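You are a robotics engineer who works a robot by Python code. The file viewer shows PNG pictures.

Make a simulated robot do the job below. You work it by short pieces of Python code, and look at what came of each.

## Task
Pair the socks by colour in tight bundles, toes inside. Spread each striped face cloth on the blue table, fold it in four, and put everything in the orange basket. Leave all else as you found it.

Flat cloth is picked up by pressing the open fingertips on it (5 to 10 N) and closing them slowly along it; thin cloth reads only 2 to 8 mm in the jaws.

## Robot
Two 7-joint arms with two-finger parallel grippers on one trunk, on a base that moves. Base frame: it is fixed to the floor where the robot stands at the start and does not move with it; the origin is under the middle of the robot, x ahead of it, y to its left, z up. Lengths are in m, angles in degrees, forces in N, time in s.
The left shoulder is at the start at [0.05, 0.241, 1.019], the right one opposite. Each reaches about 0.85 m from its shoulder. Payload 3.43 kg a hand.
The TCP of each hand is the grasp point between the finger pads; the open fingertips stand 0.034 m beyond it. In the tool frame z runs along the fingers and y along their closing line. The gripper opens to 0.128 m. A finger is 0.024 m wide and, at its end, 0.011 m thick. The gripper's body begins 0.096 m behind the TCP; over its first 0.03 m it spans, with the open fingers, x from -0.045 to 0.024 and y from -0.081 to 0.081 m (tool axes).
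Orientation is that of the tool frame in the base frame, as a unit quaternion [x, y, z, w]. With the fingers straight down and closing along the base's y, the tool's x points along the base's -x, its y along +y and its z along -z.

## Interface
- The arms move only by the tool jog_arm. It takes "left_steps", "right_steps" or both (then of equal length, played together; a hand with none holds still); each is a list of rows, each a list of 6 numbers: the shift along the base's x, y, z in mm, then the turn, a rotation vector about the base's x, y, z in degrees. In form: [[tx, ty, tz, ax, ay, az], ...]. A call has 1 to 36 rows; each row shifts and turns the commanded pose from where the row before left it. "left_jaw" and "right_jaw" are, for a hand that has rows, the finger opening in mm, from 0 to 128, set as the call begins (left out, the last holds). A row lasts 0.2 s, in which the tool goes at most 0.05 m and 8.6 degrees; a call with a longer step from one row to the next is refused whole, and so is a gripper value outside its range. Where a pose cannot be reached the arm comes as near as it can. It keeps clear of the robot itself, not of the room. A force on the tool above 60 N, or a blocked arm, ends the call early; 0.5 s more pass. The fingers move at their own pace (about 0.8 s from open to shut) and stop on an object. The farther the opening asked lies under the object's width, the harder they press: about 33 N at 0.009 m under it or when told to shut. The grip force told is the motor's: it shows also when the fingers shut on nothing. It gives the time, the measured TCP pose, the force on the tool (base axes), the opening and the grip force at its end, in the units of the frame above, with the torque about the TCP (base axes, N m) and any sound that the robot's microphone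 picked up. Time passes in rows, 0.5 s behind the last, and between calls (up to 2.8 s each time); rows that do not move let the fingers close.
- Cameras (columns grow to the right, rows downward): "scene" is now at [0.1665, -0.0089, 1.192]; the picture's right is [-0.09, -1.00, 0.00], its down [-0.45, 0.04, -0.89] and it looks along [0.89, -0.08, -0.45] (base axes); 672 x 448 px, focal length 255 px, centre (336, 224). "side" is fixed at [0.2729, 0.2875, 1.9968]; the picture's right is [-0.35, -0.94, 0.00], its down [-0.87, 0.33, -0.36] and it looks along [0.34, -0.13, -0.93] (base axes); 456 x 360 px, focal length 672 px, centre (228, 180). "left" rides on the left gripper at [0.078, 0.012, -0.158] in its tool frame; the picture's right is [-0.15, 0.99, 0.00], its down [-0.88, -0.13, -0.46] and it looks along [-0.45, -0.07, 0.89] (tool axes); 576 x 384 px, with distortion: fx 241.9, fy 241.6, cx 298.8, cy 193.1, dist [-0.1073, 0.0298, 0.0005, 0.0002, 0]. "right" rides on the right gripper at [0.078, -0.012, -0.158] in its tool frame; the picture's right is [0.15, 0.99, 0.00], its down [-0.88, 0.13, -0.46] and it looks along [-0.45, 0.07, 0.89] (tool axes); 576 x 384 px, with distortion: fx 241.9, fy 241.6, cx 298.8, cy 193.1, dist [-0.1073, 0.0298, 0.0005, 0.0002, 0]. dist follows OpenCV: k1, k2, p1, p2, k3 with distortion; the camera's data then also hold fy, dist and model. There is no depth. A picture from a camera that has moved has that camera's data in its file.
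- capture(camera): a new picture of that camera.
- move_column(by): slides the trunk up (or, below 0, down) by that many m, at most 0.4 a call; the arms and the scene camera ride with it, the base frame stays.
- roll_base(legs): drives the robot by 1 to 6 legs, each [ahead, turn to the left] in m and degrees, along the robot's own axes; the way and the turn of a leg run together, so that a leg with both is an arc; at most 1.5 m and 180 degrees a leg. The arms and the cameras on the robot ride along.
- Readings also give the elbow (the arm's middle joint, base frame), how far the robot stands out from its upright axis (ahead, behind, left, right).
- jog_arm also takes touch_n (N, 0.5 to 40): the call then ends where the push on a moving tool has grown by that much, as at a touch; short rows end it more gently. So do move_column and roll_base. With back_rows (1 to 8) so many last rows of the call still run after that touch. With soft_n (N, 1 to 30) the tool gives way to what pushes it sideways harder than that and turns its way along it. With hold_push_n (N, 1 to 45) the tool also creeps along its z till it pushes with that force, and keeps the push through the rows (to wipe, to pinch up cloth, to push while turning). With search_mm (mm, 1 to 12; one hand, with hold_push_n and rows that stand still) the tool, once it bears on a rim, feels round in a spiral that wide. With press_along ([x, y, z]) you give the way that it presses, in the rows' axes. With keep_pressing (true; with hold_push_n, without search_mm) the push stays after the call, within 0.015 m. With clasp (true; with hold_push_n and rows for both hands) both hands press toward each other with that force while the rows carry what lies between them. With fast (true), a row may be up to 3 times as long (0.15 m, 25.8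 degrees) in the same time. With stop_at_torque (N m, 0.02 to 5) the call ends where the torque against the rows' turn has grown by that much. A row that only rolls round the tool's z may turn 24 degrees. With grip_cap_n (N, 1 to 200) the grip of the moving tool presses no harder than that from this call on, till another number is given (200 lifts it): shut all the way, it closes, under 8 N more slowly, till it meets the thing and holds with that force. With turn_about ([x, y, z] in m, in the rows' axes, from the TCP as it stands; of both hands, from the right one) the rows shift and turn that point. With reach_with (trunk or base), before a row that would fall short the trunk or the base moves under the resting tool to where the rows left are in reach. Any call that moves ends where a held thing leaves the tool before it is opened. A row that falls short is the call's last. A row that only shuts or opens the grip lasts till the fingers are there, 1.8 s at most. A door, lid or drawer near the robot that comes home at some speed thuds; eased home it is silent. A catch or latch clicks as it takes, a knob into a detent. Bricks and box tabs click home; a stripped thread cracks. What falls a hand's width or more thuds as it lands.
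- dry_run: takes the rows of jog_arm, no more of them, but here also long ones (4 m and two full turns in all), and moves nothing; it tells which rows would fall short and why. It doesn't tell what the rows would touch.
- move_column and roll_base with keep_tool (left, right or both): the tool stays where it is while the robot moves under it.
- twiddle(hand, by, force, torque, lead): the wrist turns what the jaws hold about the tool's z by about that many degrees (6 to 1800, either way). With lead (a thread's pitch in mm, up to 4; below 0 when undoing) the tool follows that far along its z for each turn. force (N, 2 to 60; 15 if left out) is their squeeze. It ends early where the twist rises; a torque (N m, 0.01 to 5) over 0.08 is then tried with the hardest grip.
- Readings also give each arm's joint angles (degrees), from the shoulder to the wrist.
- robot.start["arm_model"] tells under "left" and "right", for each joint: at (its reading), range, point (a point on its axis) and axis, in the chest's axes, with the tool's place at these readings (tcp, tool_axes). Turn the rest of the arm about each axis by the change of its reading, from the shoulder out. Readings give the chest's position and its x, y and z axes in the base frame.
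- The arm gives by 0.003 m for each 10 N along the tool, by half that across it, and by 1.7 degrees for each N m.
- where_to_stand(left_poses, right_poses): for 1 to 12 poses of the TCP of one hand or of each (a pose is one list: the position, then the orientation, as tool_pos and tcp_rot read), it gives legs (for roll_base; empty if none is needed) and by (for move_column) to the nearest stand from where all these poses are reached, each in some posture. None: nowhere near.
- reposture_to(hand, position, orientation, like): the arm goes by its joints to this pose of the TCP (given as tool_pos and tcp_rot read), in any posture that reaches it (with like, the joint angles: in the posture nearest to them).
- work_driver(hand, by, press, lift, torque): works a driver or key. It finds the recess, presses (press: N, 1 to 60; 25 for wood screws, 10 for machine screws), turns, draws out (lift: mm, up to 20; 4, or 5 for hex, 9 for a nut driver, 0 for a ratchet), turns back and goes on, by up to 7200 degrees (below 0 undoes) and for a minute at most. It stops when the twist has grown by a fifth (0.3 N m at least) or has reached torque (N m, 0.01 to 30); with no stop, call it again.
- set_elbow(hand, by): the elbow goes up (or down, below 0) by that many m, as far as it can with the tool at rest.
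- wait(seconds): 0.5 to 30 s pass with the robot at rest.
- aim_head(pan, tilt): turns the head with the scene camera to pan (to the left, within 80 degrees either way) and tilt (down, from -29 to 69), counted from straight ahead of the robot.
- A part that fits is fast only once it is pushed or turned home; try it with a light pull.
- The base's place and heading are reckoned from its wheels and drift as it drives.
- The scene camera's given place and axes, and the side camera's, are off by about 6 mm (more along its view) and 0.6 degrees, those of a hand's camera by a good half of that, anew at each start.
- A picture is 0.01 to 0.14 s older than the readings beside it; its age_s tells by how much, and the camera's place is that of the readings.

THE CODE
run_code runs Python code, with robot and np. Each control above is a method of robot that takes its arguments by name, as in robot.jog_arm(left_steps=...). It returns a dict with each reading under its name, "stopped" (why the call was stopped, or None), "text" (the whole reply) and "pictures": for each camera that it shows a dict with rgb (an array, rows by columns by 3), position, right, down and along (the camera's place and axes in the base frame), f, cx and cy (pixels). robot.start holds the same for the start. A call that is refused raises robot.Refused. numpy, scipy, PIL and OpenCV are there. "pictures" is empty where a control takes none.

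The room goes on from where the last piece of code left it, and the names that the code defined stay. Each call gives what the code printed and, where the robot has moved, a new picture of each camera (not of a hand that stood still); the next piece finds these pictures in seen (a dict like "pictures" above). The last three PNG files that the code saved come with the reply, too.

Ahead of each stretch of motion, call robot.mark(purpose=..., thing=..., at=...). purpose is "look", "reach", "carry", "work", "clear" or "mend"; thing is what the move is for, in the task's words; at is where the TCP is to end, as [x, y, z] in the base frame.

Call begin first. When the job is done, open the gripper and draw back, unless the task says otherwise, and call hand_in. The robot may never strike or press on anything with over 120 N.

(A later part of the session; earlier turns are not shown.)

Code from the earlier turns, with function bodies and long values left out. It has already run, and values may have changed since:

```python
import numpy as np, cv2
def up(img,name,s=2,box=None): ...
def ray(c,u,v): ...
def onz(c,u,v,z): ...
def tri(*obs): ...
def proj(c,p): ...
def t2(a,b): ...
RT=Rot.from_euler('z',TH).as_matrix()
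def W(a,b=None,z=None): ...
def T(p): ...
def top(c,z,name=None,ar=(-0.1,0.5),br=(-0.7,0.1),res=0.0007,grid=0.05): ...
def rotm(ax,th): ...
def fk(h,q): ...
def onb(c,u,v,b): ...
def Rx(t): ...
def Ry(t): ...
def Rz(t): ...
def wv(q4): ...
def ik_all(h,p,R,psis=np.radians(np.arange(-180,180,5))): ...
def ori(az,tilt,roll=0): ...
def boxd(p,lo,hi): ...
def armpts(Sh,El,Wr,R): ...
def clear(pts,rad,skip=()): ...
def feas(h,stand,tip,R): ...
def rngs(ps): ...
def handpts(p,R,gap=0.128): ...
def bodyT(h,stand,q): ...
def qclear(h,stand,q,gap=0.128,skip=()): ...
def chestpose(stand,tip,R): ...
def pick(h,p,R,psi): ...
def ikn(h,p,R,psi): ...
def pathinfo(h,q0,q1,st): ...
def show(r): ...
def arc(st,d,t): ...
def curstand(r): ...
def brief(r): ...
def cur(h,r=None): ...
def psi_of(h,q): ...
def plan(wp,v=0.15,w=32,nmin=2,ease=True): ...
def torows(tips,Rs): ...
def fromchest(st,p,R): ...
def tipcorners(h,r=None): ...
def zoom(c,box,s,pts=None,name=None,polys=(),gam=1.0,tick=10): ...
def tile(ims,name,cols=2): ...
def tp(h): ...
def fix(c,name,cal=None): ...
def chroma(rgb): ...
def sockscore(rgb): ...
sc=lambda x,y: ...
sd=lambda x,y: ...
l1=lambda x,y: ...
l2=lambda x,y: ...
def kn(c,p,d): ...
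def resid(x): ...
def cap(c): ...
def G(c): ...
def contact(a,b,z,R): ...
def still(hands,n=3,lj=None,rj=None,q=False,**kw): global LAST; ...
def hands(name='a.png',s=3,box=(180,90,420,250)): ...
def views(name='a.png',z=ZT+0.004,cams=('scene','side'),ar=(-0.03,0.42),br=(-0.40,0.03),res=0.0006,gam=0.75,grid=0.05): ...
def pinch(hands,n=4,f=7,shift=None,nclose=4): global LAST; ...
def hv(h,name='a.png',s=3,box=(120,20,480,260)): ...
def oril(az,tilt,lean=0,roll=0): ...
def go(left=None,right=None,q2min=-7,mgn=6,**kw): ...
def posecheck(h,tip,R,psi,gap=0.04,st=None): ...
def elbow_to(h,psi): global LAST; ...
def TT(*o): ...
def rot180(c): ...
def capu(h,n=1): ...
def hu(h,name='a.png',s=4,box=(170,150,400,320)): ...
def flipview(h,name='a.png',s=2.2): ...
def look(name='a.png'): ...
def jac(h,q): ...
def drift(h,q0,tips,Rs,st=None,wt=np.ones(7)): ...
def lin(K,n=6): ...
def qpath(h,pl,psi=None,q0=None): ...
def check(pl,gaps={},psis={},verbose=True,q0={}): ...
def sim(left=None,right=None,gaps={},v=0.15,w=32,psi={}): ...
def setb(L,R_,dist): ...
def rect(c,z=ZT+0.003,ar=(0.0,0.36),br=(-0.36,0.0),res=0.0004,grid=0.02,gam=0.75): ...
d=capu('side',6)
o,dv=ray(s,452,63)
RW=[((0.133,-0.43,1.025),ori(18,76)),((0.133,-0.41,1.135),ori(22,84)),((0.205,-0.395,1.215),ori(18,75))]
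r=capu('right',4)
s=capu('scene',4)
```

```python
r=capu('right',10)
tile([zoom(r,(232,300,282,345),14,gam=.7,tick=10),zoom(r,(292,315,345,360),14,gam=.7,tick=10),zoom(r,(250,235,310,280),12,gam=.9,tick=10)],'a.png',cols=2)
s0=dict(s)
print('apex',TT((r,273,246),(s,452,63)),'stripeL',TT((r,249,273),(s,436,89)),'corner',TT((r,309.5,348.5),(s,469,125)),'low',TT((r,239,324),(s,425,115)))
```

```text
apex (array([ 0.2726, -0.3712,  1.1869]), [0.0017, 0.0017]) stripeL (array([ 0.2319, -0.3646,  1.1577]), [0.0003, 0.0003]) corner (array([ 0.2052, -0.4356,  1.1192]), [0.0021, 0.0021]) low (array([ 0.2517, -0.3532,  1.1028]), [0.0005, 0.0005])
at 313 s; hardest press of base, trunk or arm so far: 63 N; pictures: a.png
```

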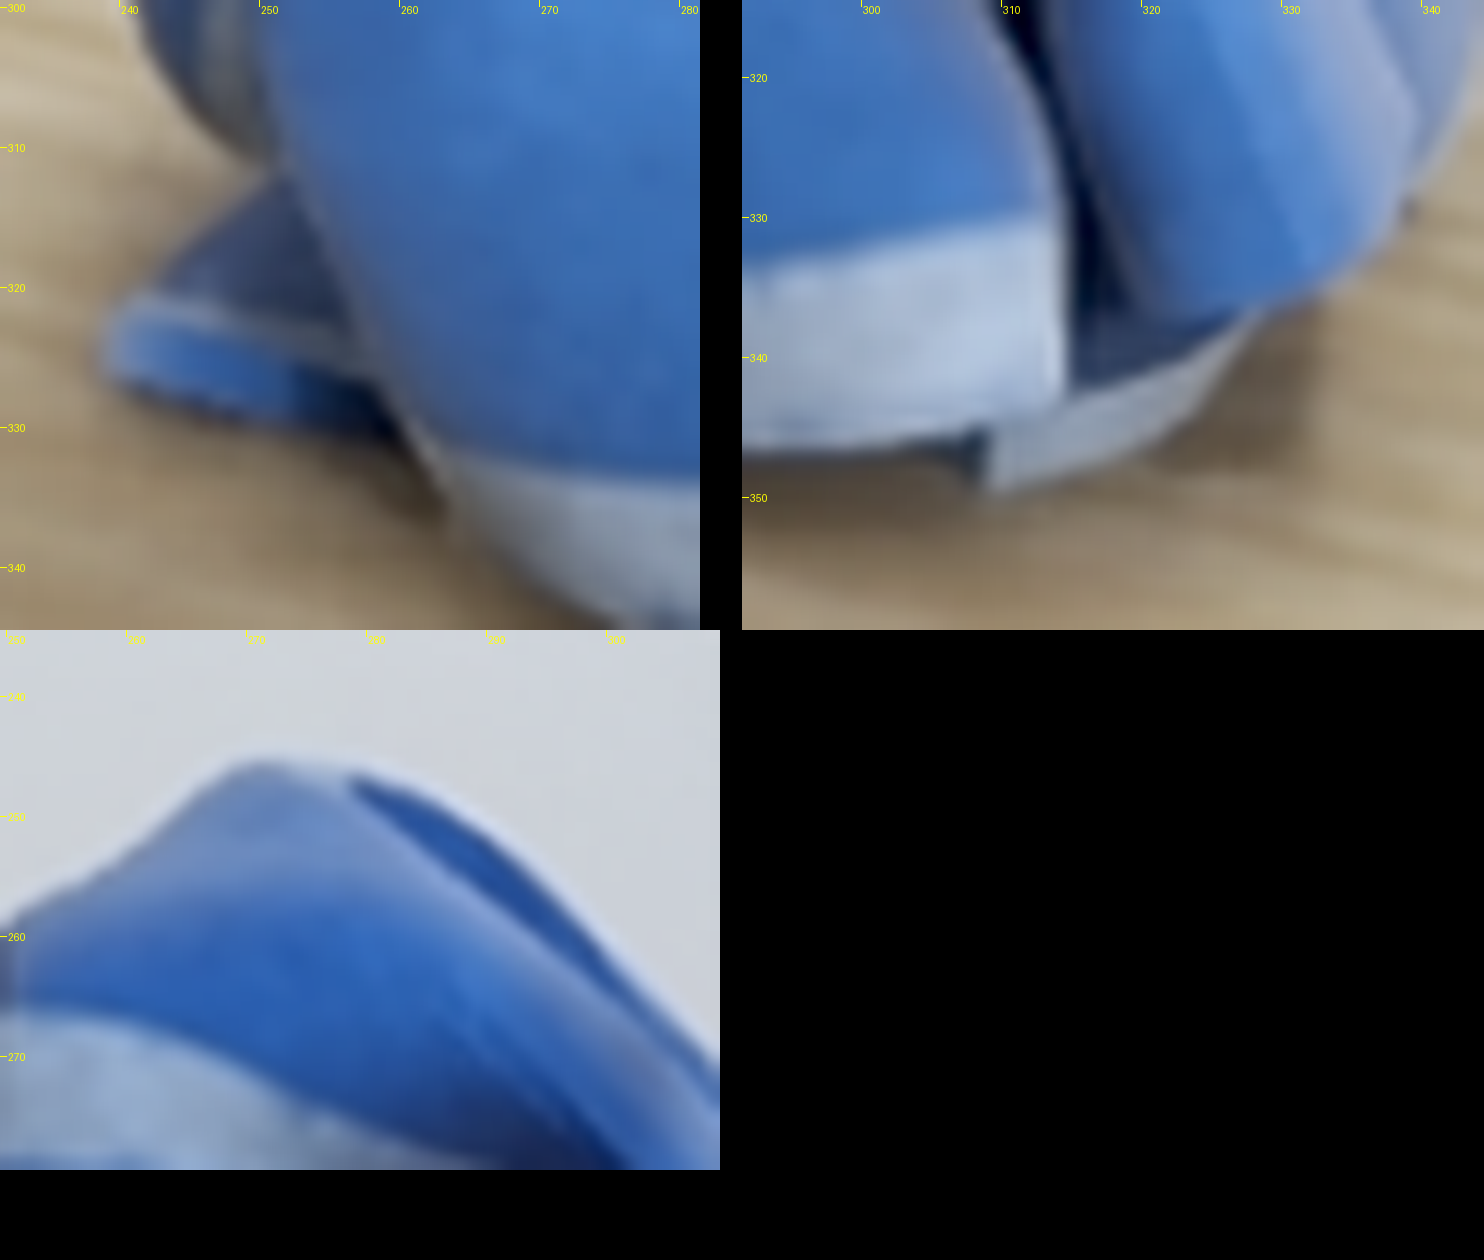

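```python
R=ori(14,55);tp_=np.array([0.286,-0.3725,1.162])
go(right=[((0.25,-0.382,1.20),ori(16,63)),(tp_,R)],rj=62,v=0.11)
r=capu('right',2);i1=zoom(r,(190,150,380,340),4,gam=.75,tick=20)
still(['right'],6,rj=0)
r=capu('right',2);tile([i1,zoom(r,(190,150,380,340),4,gam=.75,tick=20)],'a.png')
```

```text
chk right rows 6 psi 63>58 arm 0.084 shelf@0 hand 0.059 shelf@6 joint (17.4, 'q6', 0) q2min 8 qend [ 85.   8. -53.  80.  28. -93.  50.]
  hands apart 0.249
t 314.6 stopped None stand [-0.403 -0.506 15.12   1.168]
  left tip [ 0.1405 -0.1306  0.8756] az/tilt [11.9 55.3] F [-0.7  2.6  1.2] gap 0.0238 grip 0.1 q [15.5, 12.7, -10.9, 111.2, 5.6, -69.2, 12.6] elb [-0.338 -0.171  0.881]
  right tip [ 0.2863 -0.372   1.1619] az/tilt [14.1 55.3] F [-0.7  1.7 -0.7] gap 0.0619 grip 0.1 q [85.0, 8.3, -53.8, 80.0, 27.8, -93.0, 50.4] elb [ 0.013 -0.672  1.153]
   right joints allow a turn about the tool's z of [150.0, -250.0]
   hardest press of base, trunk or arm so far 63 N
   stops so far 2
  psi [16, 58]
t 317.8 stopped None stand [-0.403 -0.505 15.12   1.168]
  left tip [ 0.1405 -0.1304  0.8756] az/tilt [11.9 55.3] F [-0.6  2.6  1.1] gap 0.0238 grip 0.1 q [15.4, 12.7, -10.9, 111.2, 5.6, -69.1, 12.6] elb [-0.338 -0.171  0.881]
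  right tip [ 0.286  -0.3719  1.1619] az/tilt [14.1 55.2] F [ 0.7  0.8 -1.4] gap 0.0054 grip 32.7 q [85.0, 8.2, -53.7, 79.9, 27.8, -93.0, 50.4] elb [ 0.013 -0.672  1.153]
   right joints allow a turn about the tool's z of [150.0, -250.0]
   hardest press of base, trunk or arm so far 63 N
   stops so far 2
at 318 s; hardest press of base, trunk or arm so far: 63 N; pictures: scene, right, side, a.png
```

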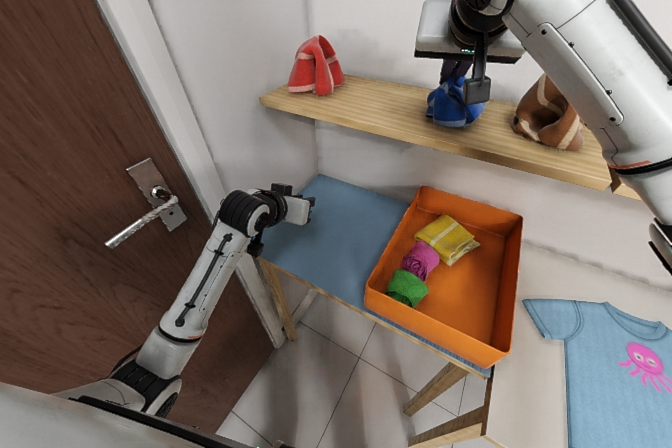

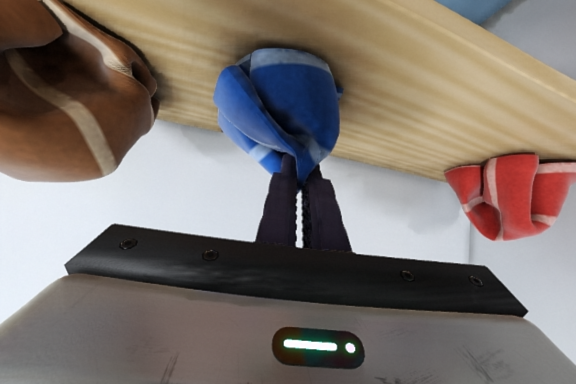

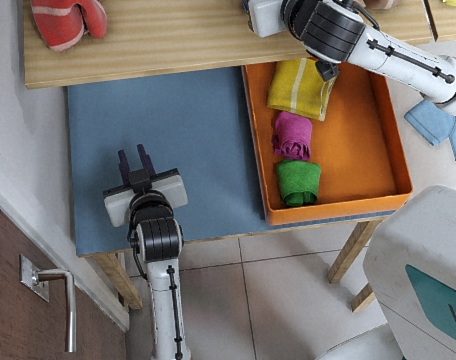

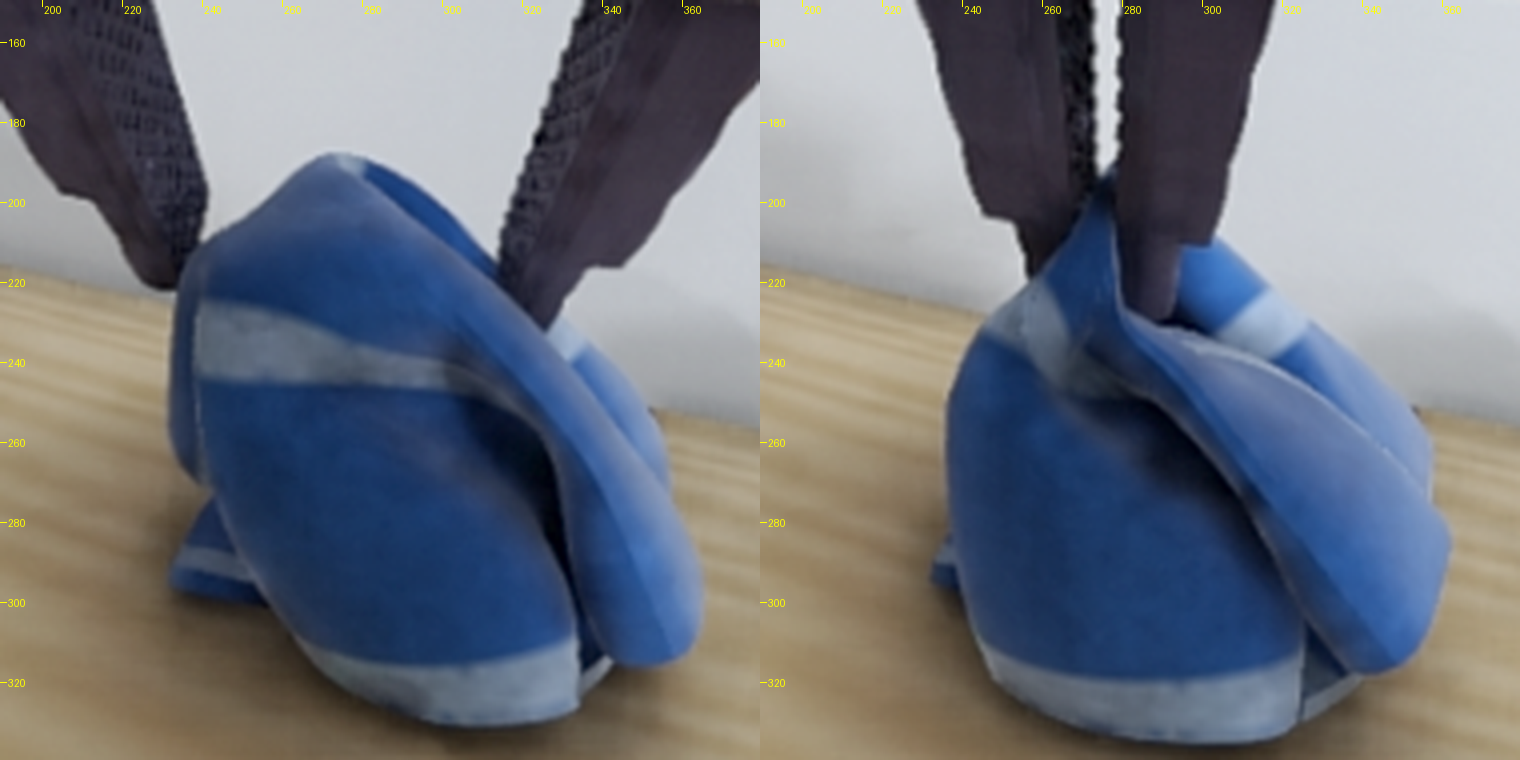

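```python
RW=[((0.275,-0.37,1.235),ori(16,67)),((0.215,-0.36,1.285),ori(22,80)),((0.125,-0.335,1.26),ori(30,85)),((0.115,-0.30,1.16),ori(34,80)),((0.125,-0.285,1.085),ori(36,74))]
go(right=RW,dry=True,v=0.17);
```

```text
chk right rows 14 psi 58>65 arm 0.085 shelf@9 hand 0.038 shelf@14 joint (19.5, 'q6', 7) q2min 8 qend [ 67.  14. -71. 117.   6. -82.  66.]
  hands apart 0.101
  dry: every row is in reach
at 318 s; hardest press of base, trunk or arm so far: 63 N; pictures: scene, side
```

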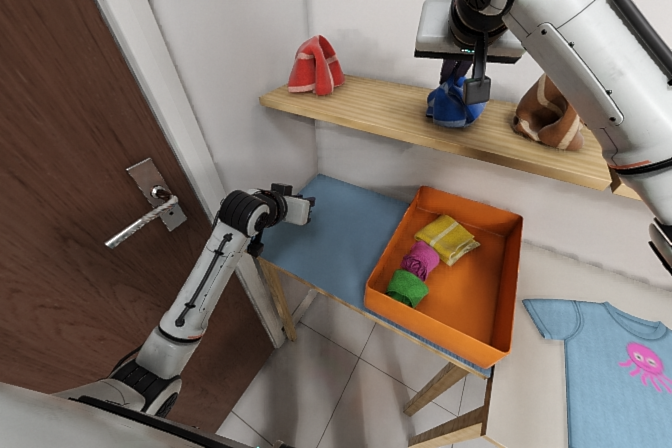

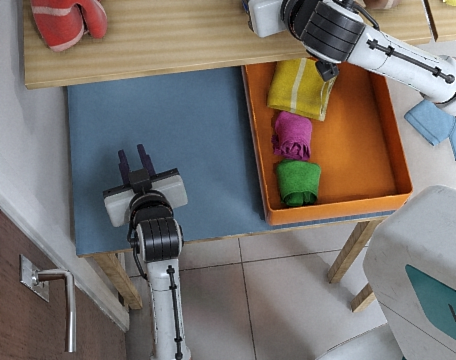

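```python
robot.mark(purpose='carry',thing='blue face cloth',at=list(W(np.array([0.09,-0.30,1.07]))))
RW=[((0.275,-0.37,1.24),ori(16,67)),((0.21,-0.36,1.29),ori(22,80)),((0.115,-0.335,1.265),ori(30,85)),((0.10,-0.30,1.16),ori(34,79)),((0.115,-0.28,1.06),ori(36,72))]
go(right=RW,v=0.17)
r=capu('right',4);s=capu('scene',4);d=capu('side',4);l=capu('left',4)
tile([zoom(r,(170,190,400,384),4,gam=.7,tick=20),zoom(s,(290,130,420,260),6,gam=.7,tick=10),zoom(d,(160,80,290,210),6,gam=.7,tick=10),zoom(l,(380,0,576,260),3,gam=.7,tick=20)],'a.png',cols=2)
```

```text
chk right rows 16 psi 58>65 arm 0.086 shelf@10 hand 0.049 shelf@16 joint (17.4, 'q6', 8) q2min 8 qend [ 66.  13. -73. 116.   5. -83.  67.]
  hands apart 0.084
t 322.2 stopped None stand [-0.403 -0.505 15.12   1.17 ]
  left tip [ 0.1405 -0.1304  0.8755] az/tilt [11.9 55.3] F [-1.   1.6  2.7] gap 0.0238 grip 0.0 q [15.3, 12.7, -10.9, 111.1, 5.5, -68.9, 12.6] elb [-0.339 -0.172  0.882]
  right tip [ 0.1153 -0.2804  1.0608] az/tilt [35.9 72. ] F [-0.1  1.  -2. ] gap 0.0054 grip 32.6 q [65.9, 13.3, -73.1, 116.2, 4.7, -83.2, 66.8] elb [-0.006 -0.702  1.05 ]
   right joints allow a turn about the tool's z of [130.0, -250.0]
   hardest press of base, trunk or arm so far 63 N
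   stops so far 2
  psi [16, 65]
at 324 s; hardest press of base, trunk or arm so far: 63 N; pictures: scene, right, side, a.png
```

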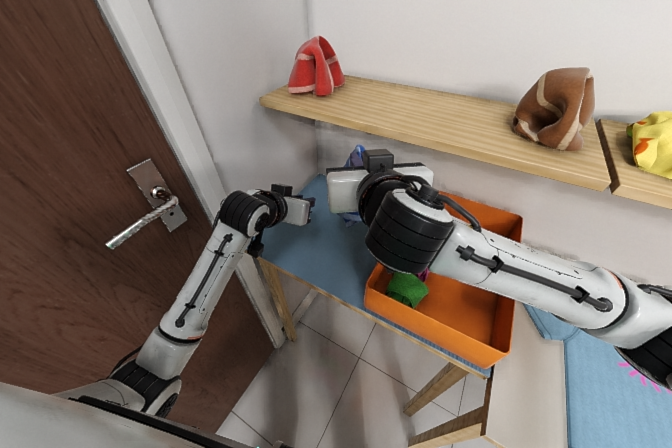

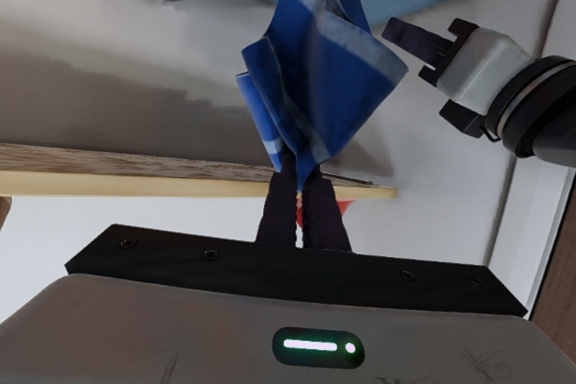

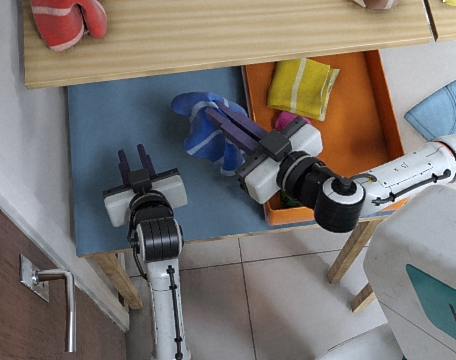

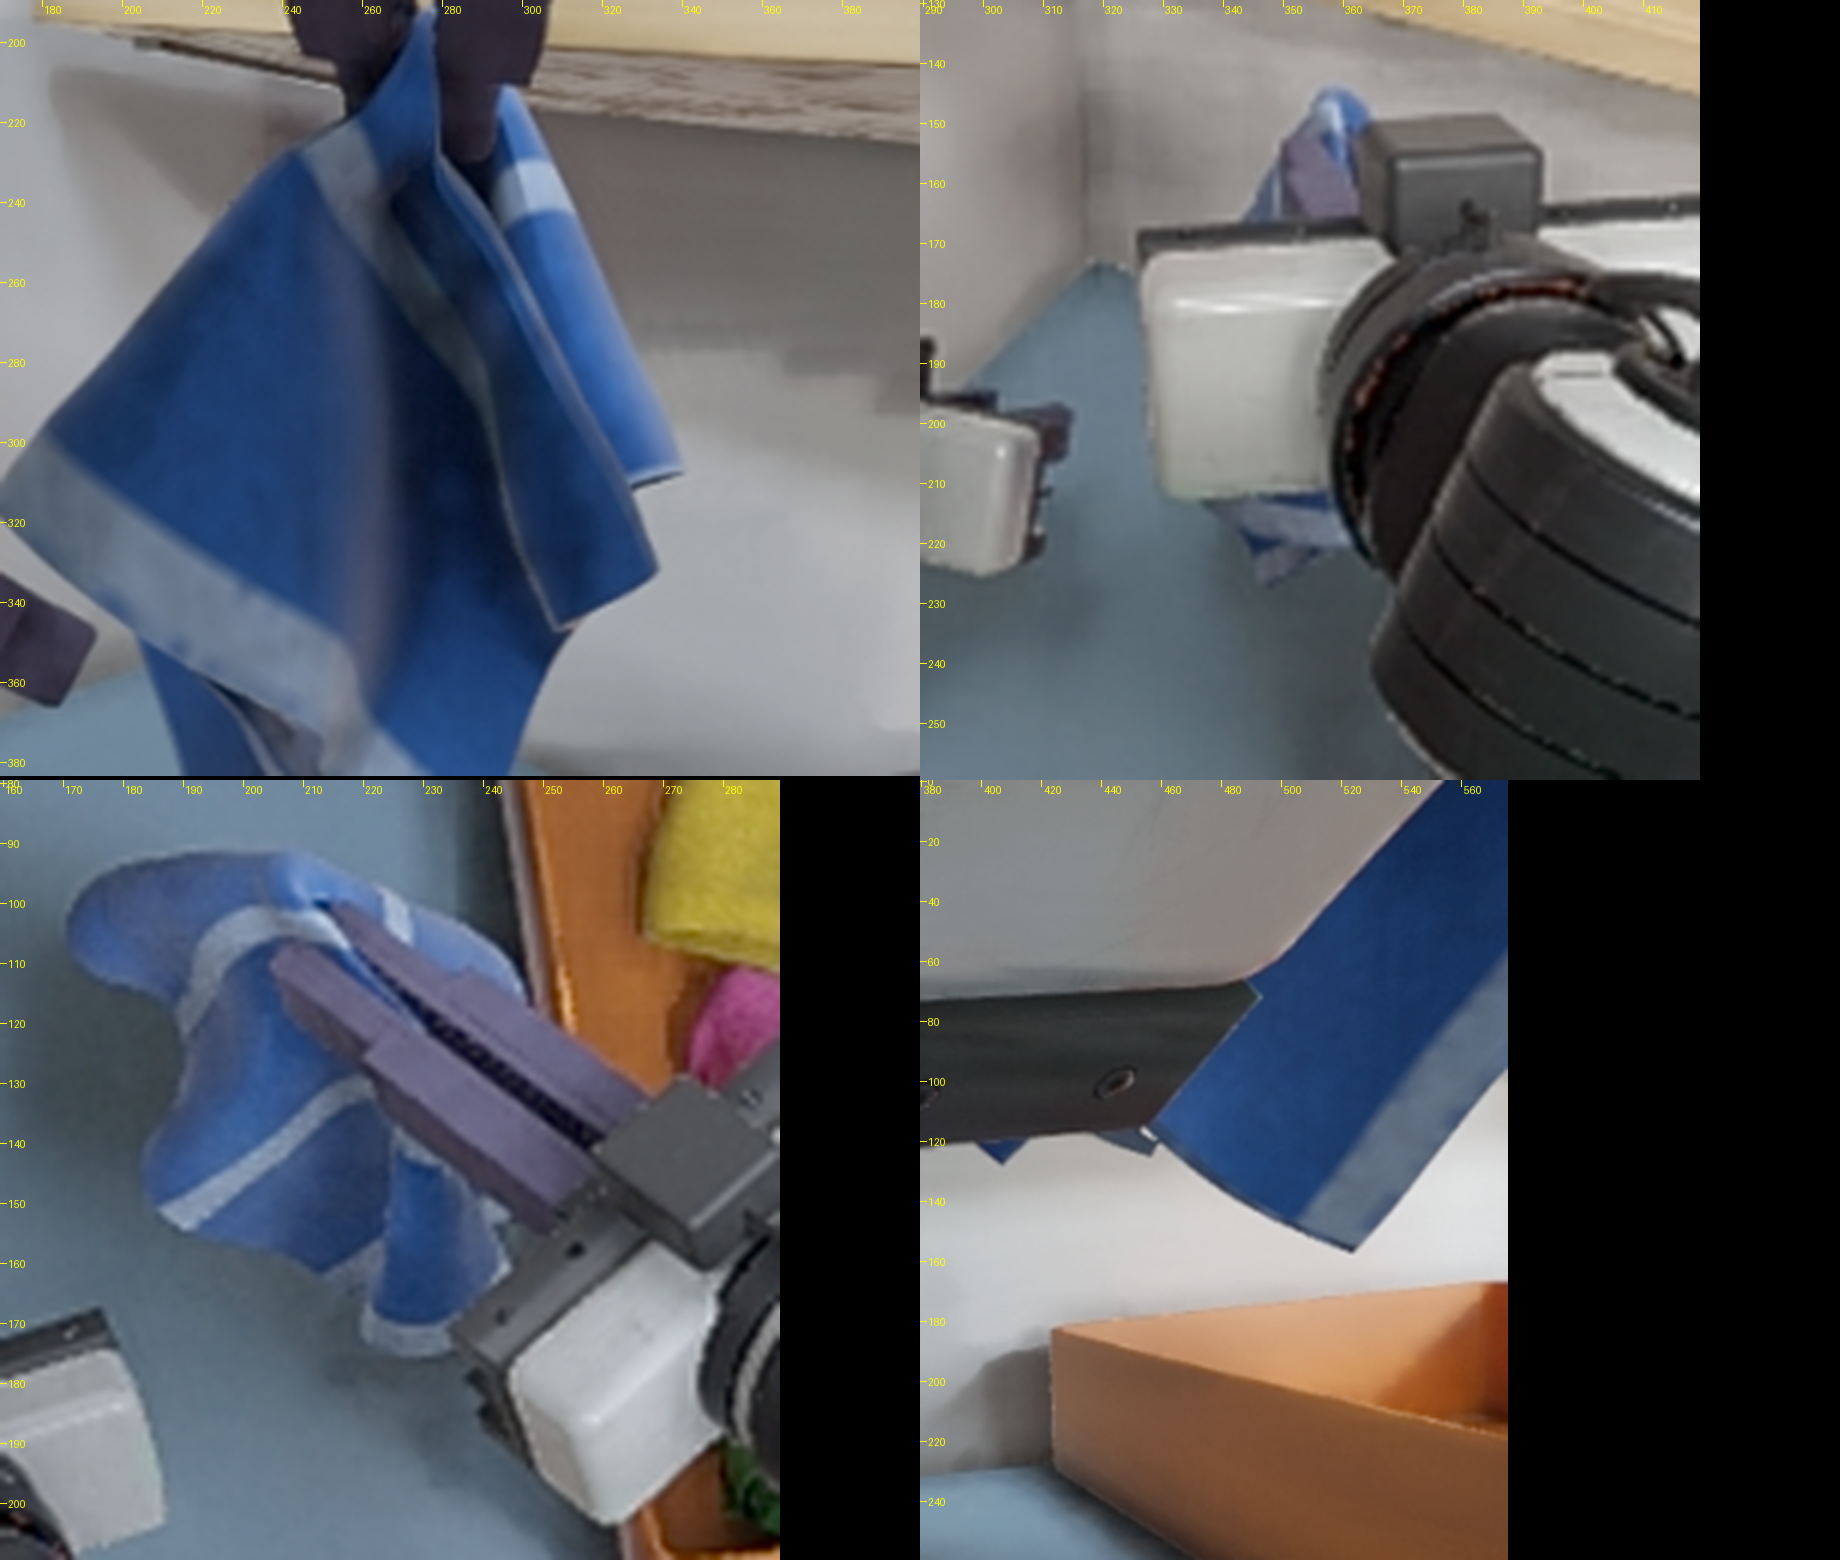

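```python
tile([zoom(s,(325,200,375,240),16,gam=.6,tick=10),zoom(l,(380,90,576,180),5,gam=.6,tick=20)],'a.png')
print(TT((l,523,156),(s,346.5,227.5)))
print('left cam at',T(l['position']).round(3),'right cam',T(r['position']).round(3),'scene',T(s['position']).round(3))
for n,p in(('c1',(523,156)),('hem',(576,96)),('edge',(458,116)),('c2',(457,124)),('c3',(407,127))):
    o,dv=ray(l,*p);print(n,[T(o+dv*k).round(3).tolist() for k in(0.16,0.2,0.24,0.28)])
```

```text
(array([ 0.0811, -0.28  ,  0.9079]), [0.0007, 0.0007])
left cam at [-0.057 -0.16   0.922] right cam [-0.046 -0.408  1.049] scene [-0.259 -0.45   1.312]
c1 [[0.064, -0.265, 0.91], [0.094, -0.291, 0.907], [0.124, -0.317, 0.904], [0.155, -0.343, 0.901]]
hem [[0.054, -0.275, 0.934], [0.082, -0.304, 0.937], [0.109, -0.333, 0.94], [0.137, -0.362, 0.943]]
edge [[0.079, -0.244, 0.934], [0.114, -0.264, 0.936], [0.148, -0.285, 0.939], [0.182, -0.306, 0.942]]
c2 [[0.08, -0.243, 0.929], [0.114, -0.264, 0.931], [0.148, -0.285, 0.933], [0.183, -0.305, 0.935]]
c3 [[0.091, -0.221, 0.931], [0.128, -0.236, 0.934], [0.165, -0.251, 0.936], [0.202, -0.266, 0.938]]
at 324 s; hardest press of base, trunk or arm so far: 63 N; pictures: a.png
```

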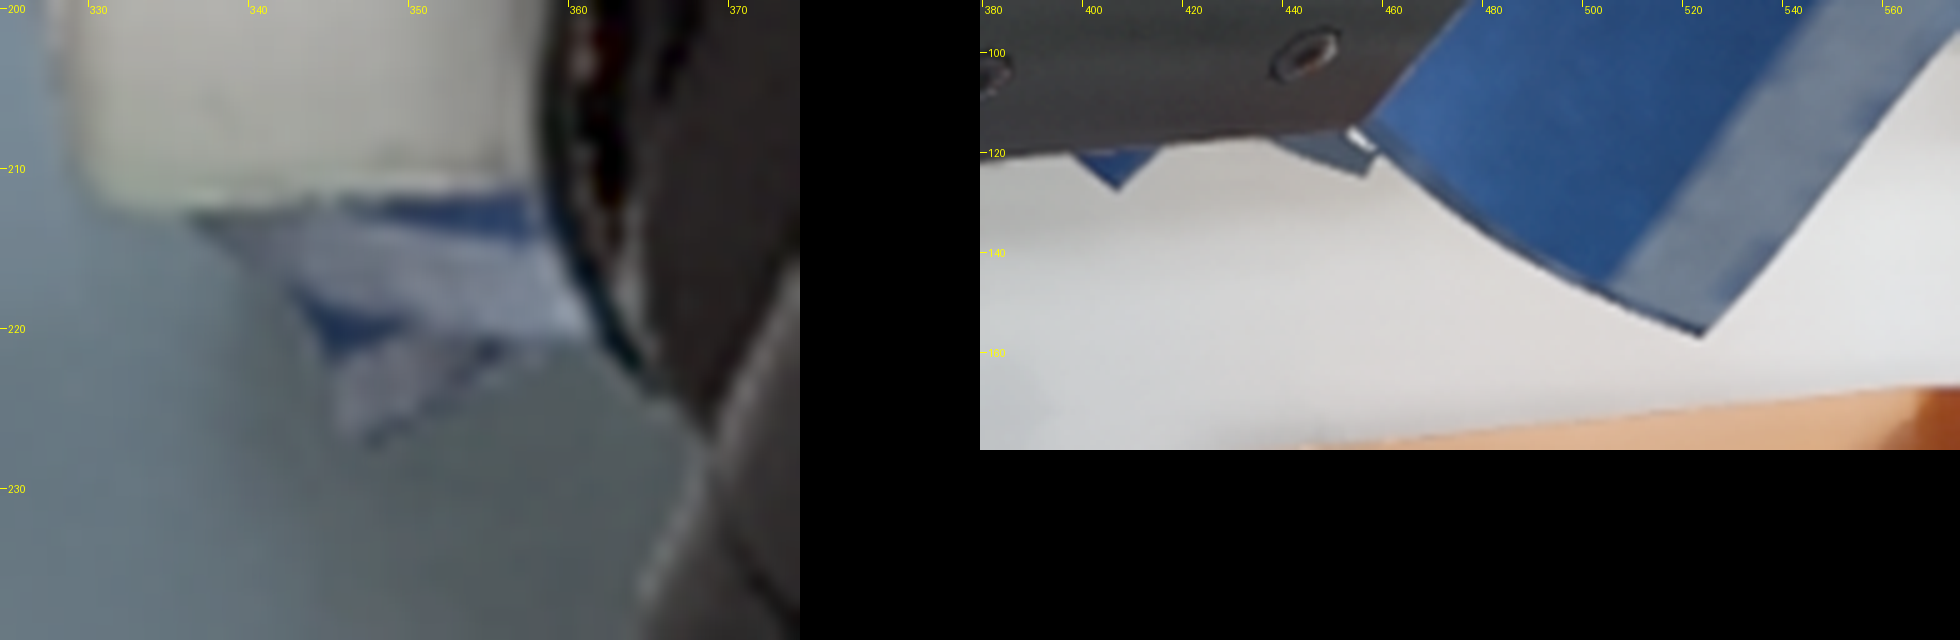

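```python
def linedir(*obs):
    N=[]
    for c,p,q in obs:
        a_=ray(c,*p)[1];b_=ray(c,*q)[1];n=np.cross(a_,b_);N.append(n/np.linalg.norm(n))
    v=np.linalg.svd(np.array(N))[2][-1];c,p,q=obs[0]
    if v@(ray(c,*q)[1]/np.linalg.norm(ray(c,*q)[1])-ray(c,*p)[1]/np.linalg.norm(ray(c,*p)[1]))<0:v=-v
    return (RT.T@v).round(2)
e1=linedir((l,(523,156),(560,114)),(s,(347,227.5),(358,221.5)));e2=linedir((l,(523,156),(492,142)),(s,(345.7,227),(344,220)))
n=np.cross(e1,e2);print(e1,e2,e1@e2,n/np.linalg.norm(n))
for az in(0,12):
    R=ori(az,76);g=np.array([0.0811,-0.28,0.9145])+0.016*R[:,2]
    LW=[((0.06,-0.17,0.90),ori(8,64)),(g-0.06*R[:,2]+[0,0.012,0],R),(g-0.02*R[:,2],R)]
    sim(LW,None,gaps={'left':44})
```

```text
[-0.14 -0.57  0.81] [0.58 0.59 0.56] 0.03610000000000009 [-0.7981  0.5489  0.2483]
  chk left rows 9 psi 16>4 arm 0.067 handle@0 hand 0.043 handle@2 joint (7.1, 'q4', 6) q2min 7 qend [-10.   7. -22. 129. -10. -42.  12.]
  hands apart 0.043
  chk left rows 10 psi 16>-14 arm 0.067 handle@0 hand 0.043 handle@3 joint (8.4, 'q4', 6) q2min -6 qend [-13.  -6. -26. 126. -35. -43.  21.]
  hands apart 0.018
at 324 s; hardest press of base, trunk or arm so far: 63 N; pictures: none, as the robot has not moved
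```

```python
RL=ori(4,75);g=np.array([0.0811,-0.28,0.9145])+0.016*RL[:,2]
robot.mark(purpose='reach',thing='blue face cloth',at=list(W(g-0.034*RL[:,2])))
LW=[((0.075,-0.18,0.895),ori(8,64)),((0.048,-0.25,0.915),ori(5,73)),(g-0.042*RL[:,2],RL)]
go(left=LW,lj=46,v=0.15)
l=capu('left',4);s=capu('scene',3)
zoom(l,(150,100,420,290),5,gam=.7,tick=20,pts=[W(np.array([0.0811,-0.28,0.9079]))],name='a.png');
```

```text
chk left rows 8 psi 16>-3 arm 0.067 handle@0 hand 0.053 handle@2 joint (9.5, 'q4', 6) q2min 4 qend [-14.   4. -24. 133. -19. -45.  15.]
  hands apart 0.032
t 325.8 stopped None stand [-0.403 -0.505 15.12   1.169]
  left tip [ 0.0558 -0.2814  0.9211] az/tilt [ 3.9 75.2] F [-1.3  3.5  4.8] gap 0.0456 grip 0.0 q [-13.2, 4.9, -24.4, 132.8, -19.0, -45.5, 16.1] elb [-0.474 -0.256  0.863]
  right tip [ 0.1153 -0.2804  1.0606] az/tilt [35.9 72. ] F [ 0.   0.  -1.6] gap 0.0054 grip 31.8 q [66.0, 13.3, -73.1, 116.2, 4.8, -83.2, 66.7] elb [-0.006 -0.702  1.05 ]
   left joints allow a turn about the tool's z of [310.0, 0.0]
   hardest press of base, trunk or arm so far 63 N
   stops so far 2
  psi [-1, 65]
at 326 s; hardest press of base, trunk or arm so far: 63 N; pictures: scene, left, side, a.png
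```

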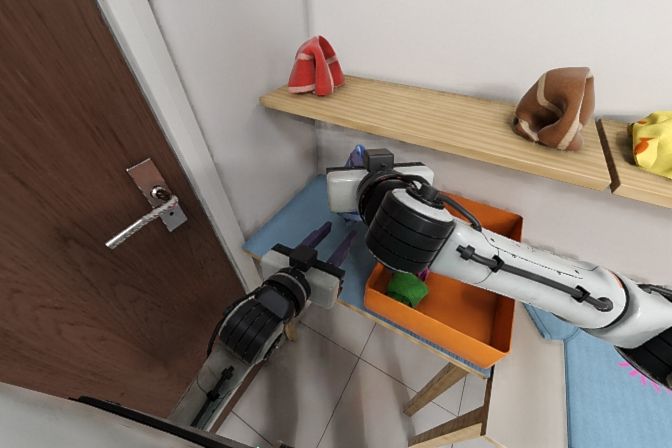

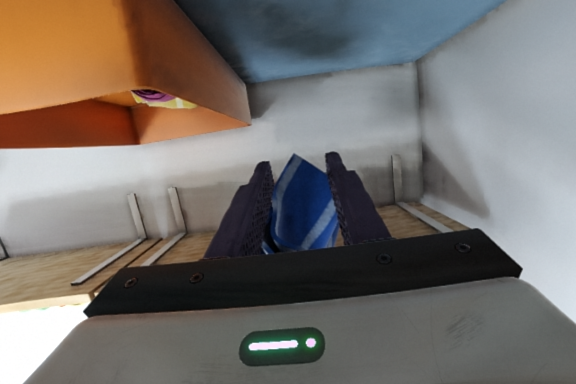

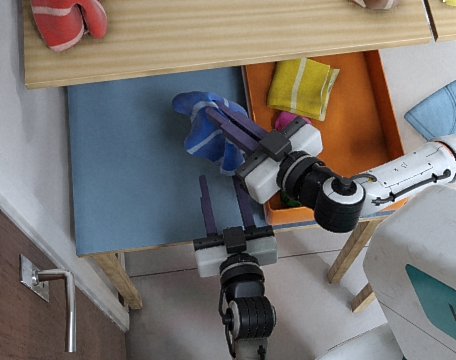

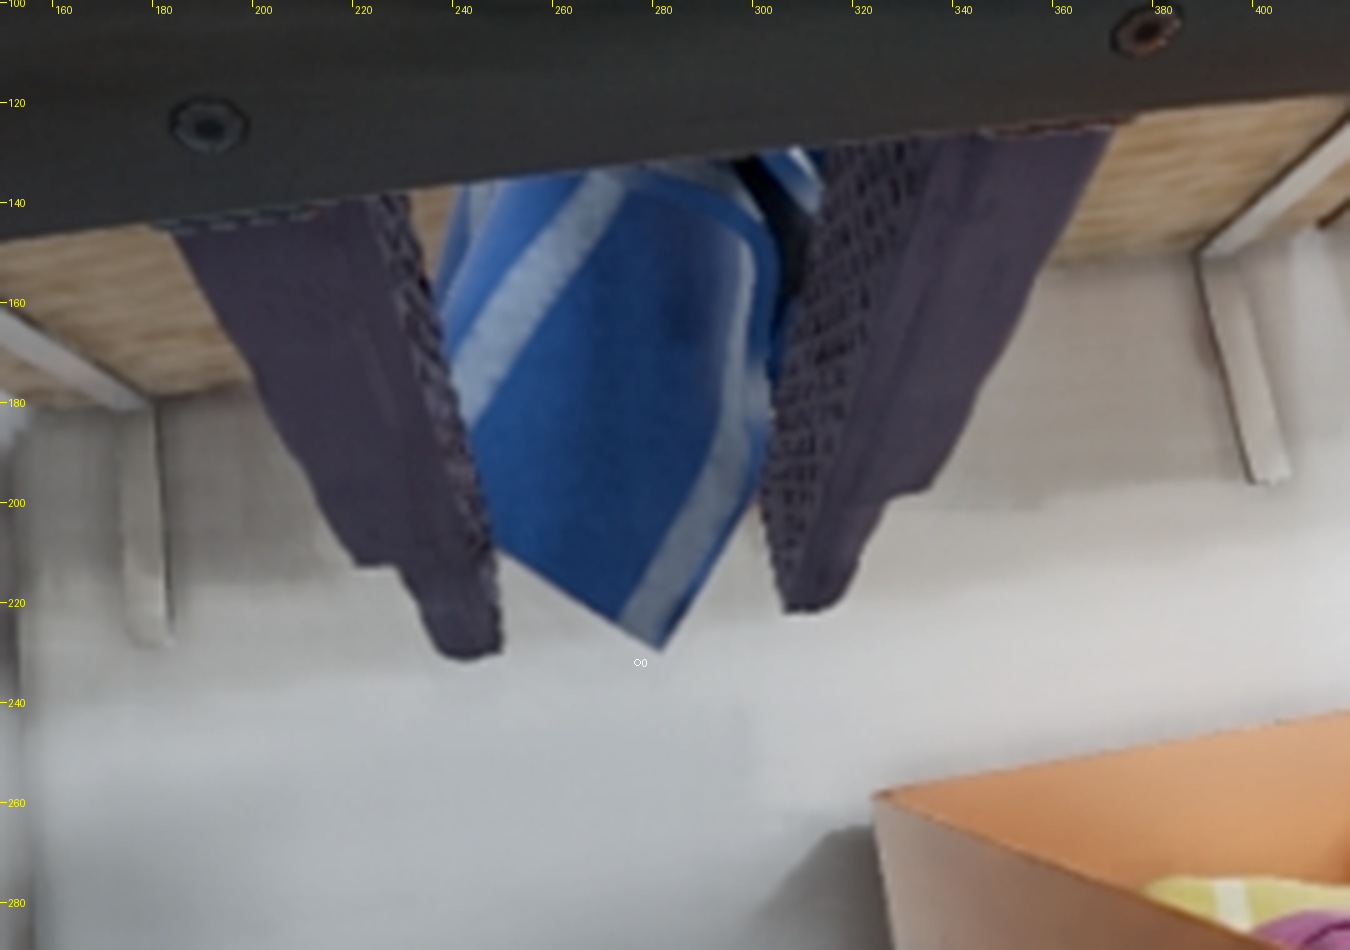

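```python
g=np.array([0.085,-0.283,0.9165])+0.017*RL[:,2]
go(left=[(g,RL)],v=0.08)
l=capu('left',2);i1=zoom(l,(190,110,370,270),4,gam=.7,tick=20)
still(['left'],5,lj=0)
l=capu('left',2);tile([i1,zoom(l,(190,110,370,270),4,gam=.7,tick=20)],'a.png')
```

```text
chk left rows 4 psi -1>0 arm 0.118 bF@4 hand 0.071 bL@4 joint (11.2, 'q4', 0) q2min 2 qend [ -5.   2. -24. 124. -18. -45.  16.]
  hands apart 0.029
t 327.3 stopped None stand [-0.403 -0.505 15.12   1.169]
  left tip [ 0.1013 -0.2819  0.9123] az/tilt [ 3.9 75.2] F [-1.8  4.8  1. ] gap 0.0456 grip 0.0 q [-4.8, 4.0, -24.8, 123.9, -18.5, -45.1, 18.4] elb [-0.429 -0.249  0.859]
  right tip [ 0.1152 -0.2802  1.0608] az/tilt [35.9 72. ] F [ 0.3  2.  -0.7] gap 0.0054 grip 31.9 q [66.0, 13.3, -73.1, 116.2, 4.8, -83.2, 66.7] elb [-0.006 -0.702  1.05 ]
   left joints allow a turn about the tool's z of [310.0, 0.0]
   hardest press of base, trunk or arm so far 63 N
   stops so far 2
  psi [2, 65]
t 330.2 stopped None stand [-0.403 -0.505 15.12   1.169]
  left tip [ 0.1017 -0.2819  0.9119] az/tilt [ 4.4 75.1] F [-0.1  5.4  1.6] gap 0.0027 grip 33.3 q [-5.0, 3.3, -24.8, 123.7, -19.3, -45.0, 18.6] elb [-0.429 -0.253  0.859]
  right tip [ 0.1153 -0.2803  1.0608] az/tilt [35.9 72. ] F [ 0.   2.2 -0.6] gap 0.0054 grip 32.4 q [66.0, 13.3, -73.1, 116.2, 4.8, -83.2, 66.7] elb [-0.006 -0.702  1.05 ]
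   left joints allow a turn about the tool's z of [310.0, 0.0]
   hardest press of base, trunk or arm so far 63 N
   stops so far 2
at 330 s; hardest press of base, trunk or arm so far: 63 N; pictures: scene, left, side, a.png
```

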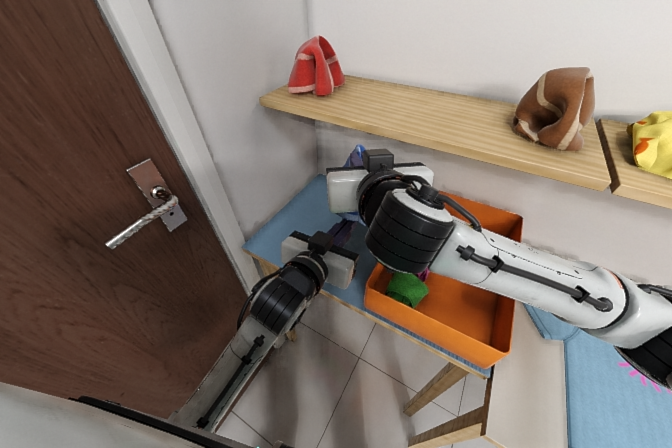

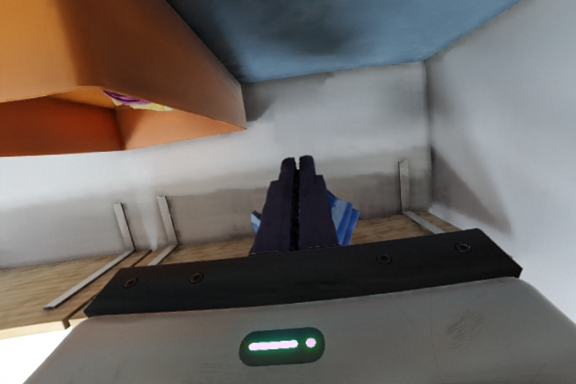

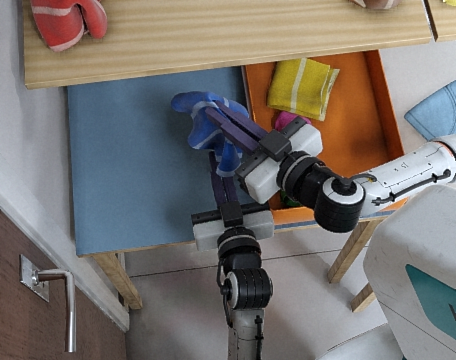

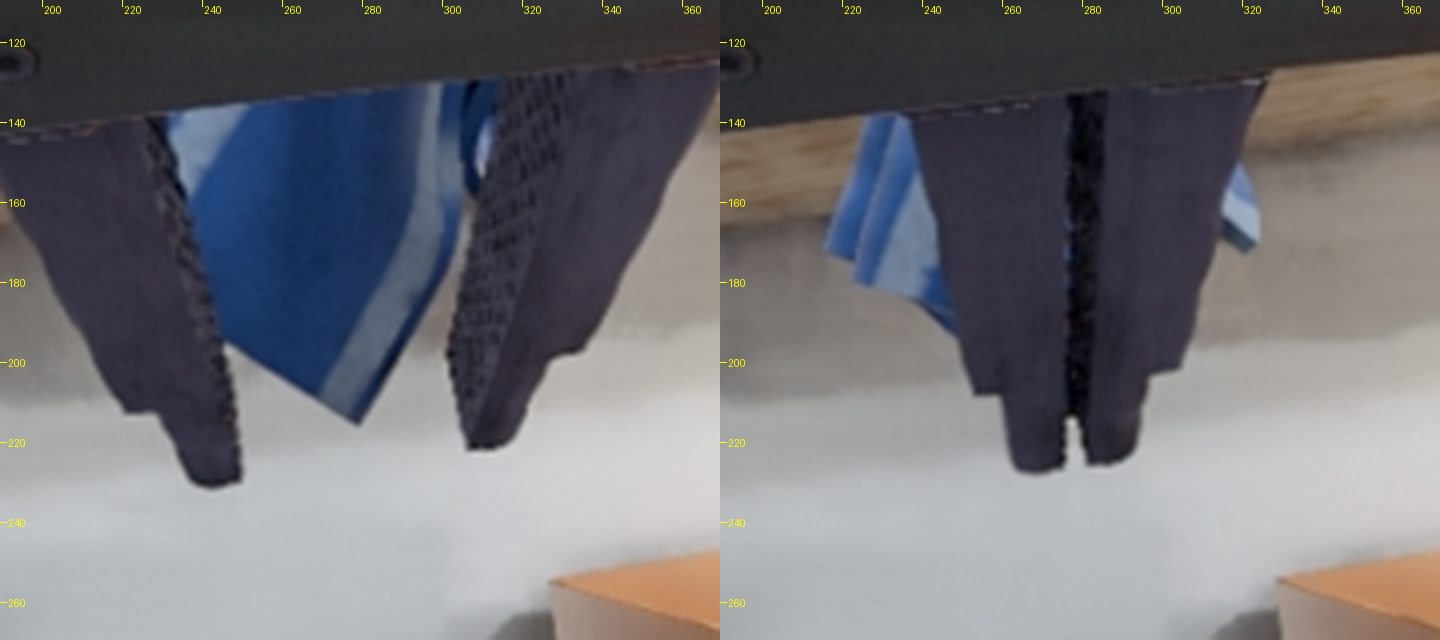

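```python
L1=[((0.10,-0.25,0.935),ori(0,74)),((0.10,-0.232,1.005),ori(-2,72))]
R1=[((0.125,-0.328,1.03),ori(38,70)),((0.13,-0.35,0.995),ori(38,68))]
L2=[((0.10,-0.232,1.06),ori(-2,73)),((0.105,-0.25,1.135),ori(0,75))]
R2=[((0.10,-0.385,0.975),ori(38,68)),((0.06,-0.375,0.93),ori(40,68))]
go(left=L1,right=R1,dry=True);go(left=L1+L2,right=R1+R2,rj=40,dry=True);
```

```text
left q2 min 3.3 margins [ 61.  26. 122.  10. 145.  48. 153.]
  chk left rows 6 psi 1>22 arm 0.080 handle@6 hand 0.085 bL@0 joint (10.1, 'q4', 6) q2min 3 qend [ 12.  18. -17. 134.  10. -67.  15.]
  chk right rows 6 psi 65>67 arm 0.104 shelf@0 hand 0.047 shelf@1 joint (20.2, 'q4', 5) q2min 13 qend [ 59.  30. -74. 124.   6. -73.  66.]
  hands apart 0.030
  dry: every row is in reach
  left q2 min 3.3 margins [ 61.  26. 122.   7. 145.  24. 153.]
  chk left rows 10 psi 1>20 arm 0.041 handle@9 hand 0.070 shelf@8 joint (7.1, 'q4', 8) q2min 3 qend [ 36.  11. -20. 136.  10. -91.  19.]
  chk right rows 10 psi 65>64 arm 0.104 shelf@0 hand 0.037 shelf@1 joint (10.8, 'q4', 8) q2min 13 qend [ 47.  34. -82. 132. -11. -73.  71.]
  hands apart 0.030
  dry: every row is in reach
at 330 s; hardest press of base, trunk or arm so far: 63 N; pictures: scene, side
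```

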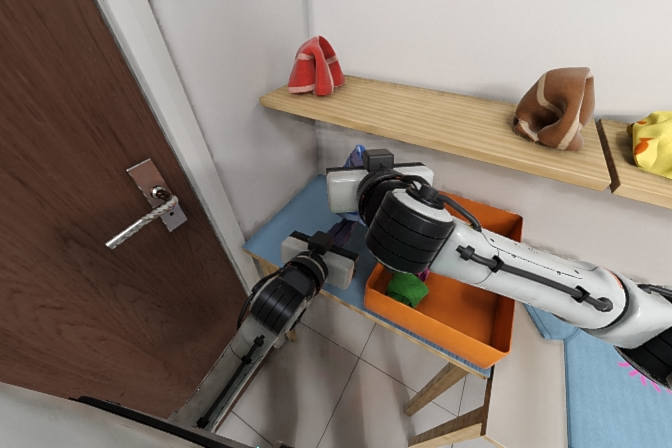

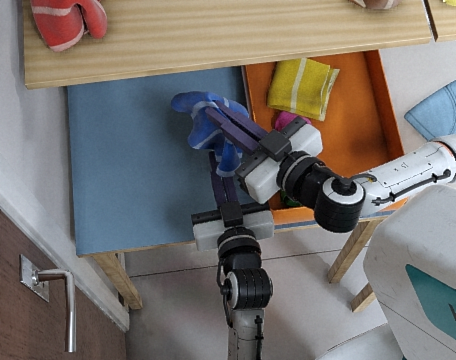

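```python
robot.mark(purpose='work',thing='blue face cloth',at=list(W(np.array([0.08,-0.25,1.14]))))
L1=[((0.105,-0.248,0.94),ori(0,74)),((0.112,-0.228,1.03),ori(-2,72))]
R1=[((0.122,-0.325,1.035),ori(38,70)),((0.125,-0.345,1.012),ori(38,68))]
go(left=L1,right=R1,v=0.14,quiet=True)
L2=[((0.112,-0.228,1.045),ori(-2,72)),((0.112,-0.232,1.085),ori(-1,73)),((0.112,-0.25,1.135),ori(0,74))]
R2=[((0.12,-0.35,1.01),ori(38,68)),((0.085,-0.385,0.985),ori(38,68)),((0.05,-0.375,0.94),ori(40,68))]
still(['right'],2,rj=36,q=True)
go(left=L2,right=R2,v=0.13)
r=capu('right',4);s=capu('scene',4);d=capu('side',4);l=capu('left',4)
tile([zoom(r,(60,60,400,384),2.6,gam=.7,tick=20),zoom(s,(290,100,420,280),5,gam=.7,tick=10),zoom(d,(130,80,260,210),6,gam=.7,tick=10),zoom(l,(180,170,400,384),3.6,gam=.7,tick=20)],'a.png',cols=2)
```

```text
chk left rows 6 psi 22>20 arm 0.039 handle@4 hand 0.059 shelf@3 joint (9.4, 'q4', 4) q2min 11 qend [ 37.  11. -20. 134.  10. -91.  19.]
  chk right rows 6 psi 66>63 arm 0.118 shelf@0 hand 0.058 shelf@0 joint (8.5, 'q4', 4) q2min 28 qend [ 48.  33. -82. 134. -10. -76.  71.]
  hands apart 0.051
t 336.5 stopped None stand [-0.403 -0.506 15.12   1.17 ]
  left tip [ 0.1121 -0.2504  1.1348] az/tilt [-0.3 73.4] F [0.5 4.2 2.1] gap 0.0027 grip 32.9 q [37.8, 11.1, -19.8, 134.2, 10.9, -92.0, 18.6] elb [-0.236 -0.156  0.94 ]
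  right tip [ 0.0503 -0.3748  0.9408] az/tilt [39.8 68. ] F [ 0.3  1.7 -0.2] gap 0.0364 grip 0.1 q [48.8, 33.0, -82.6, 134.3, -10.0, -76.8, 71.6] elb [-0.054 -0.818  0.993]
   left joints allow a turn about the tool's z of [300.0, -70.0]
   right joints allow a turn about the tool's z of [150.0, -320.0]
   hardest press of base, trunk or arm so far 63 N
   stops so far 2
  psi [21, 64]
at 342 s; hardest press of base, trunk or arm so far: 63 N; pictures: scene, right, left, side, a.png
```

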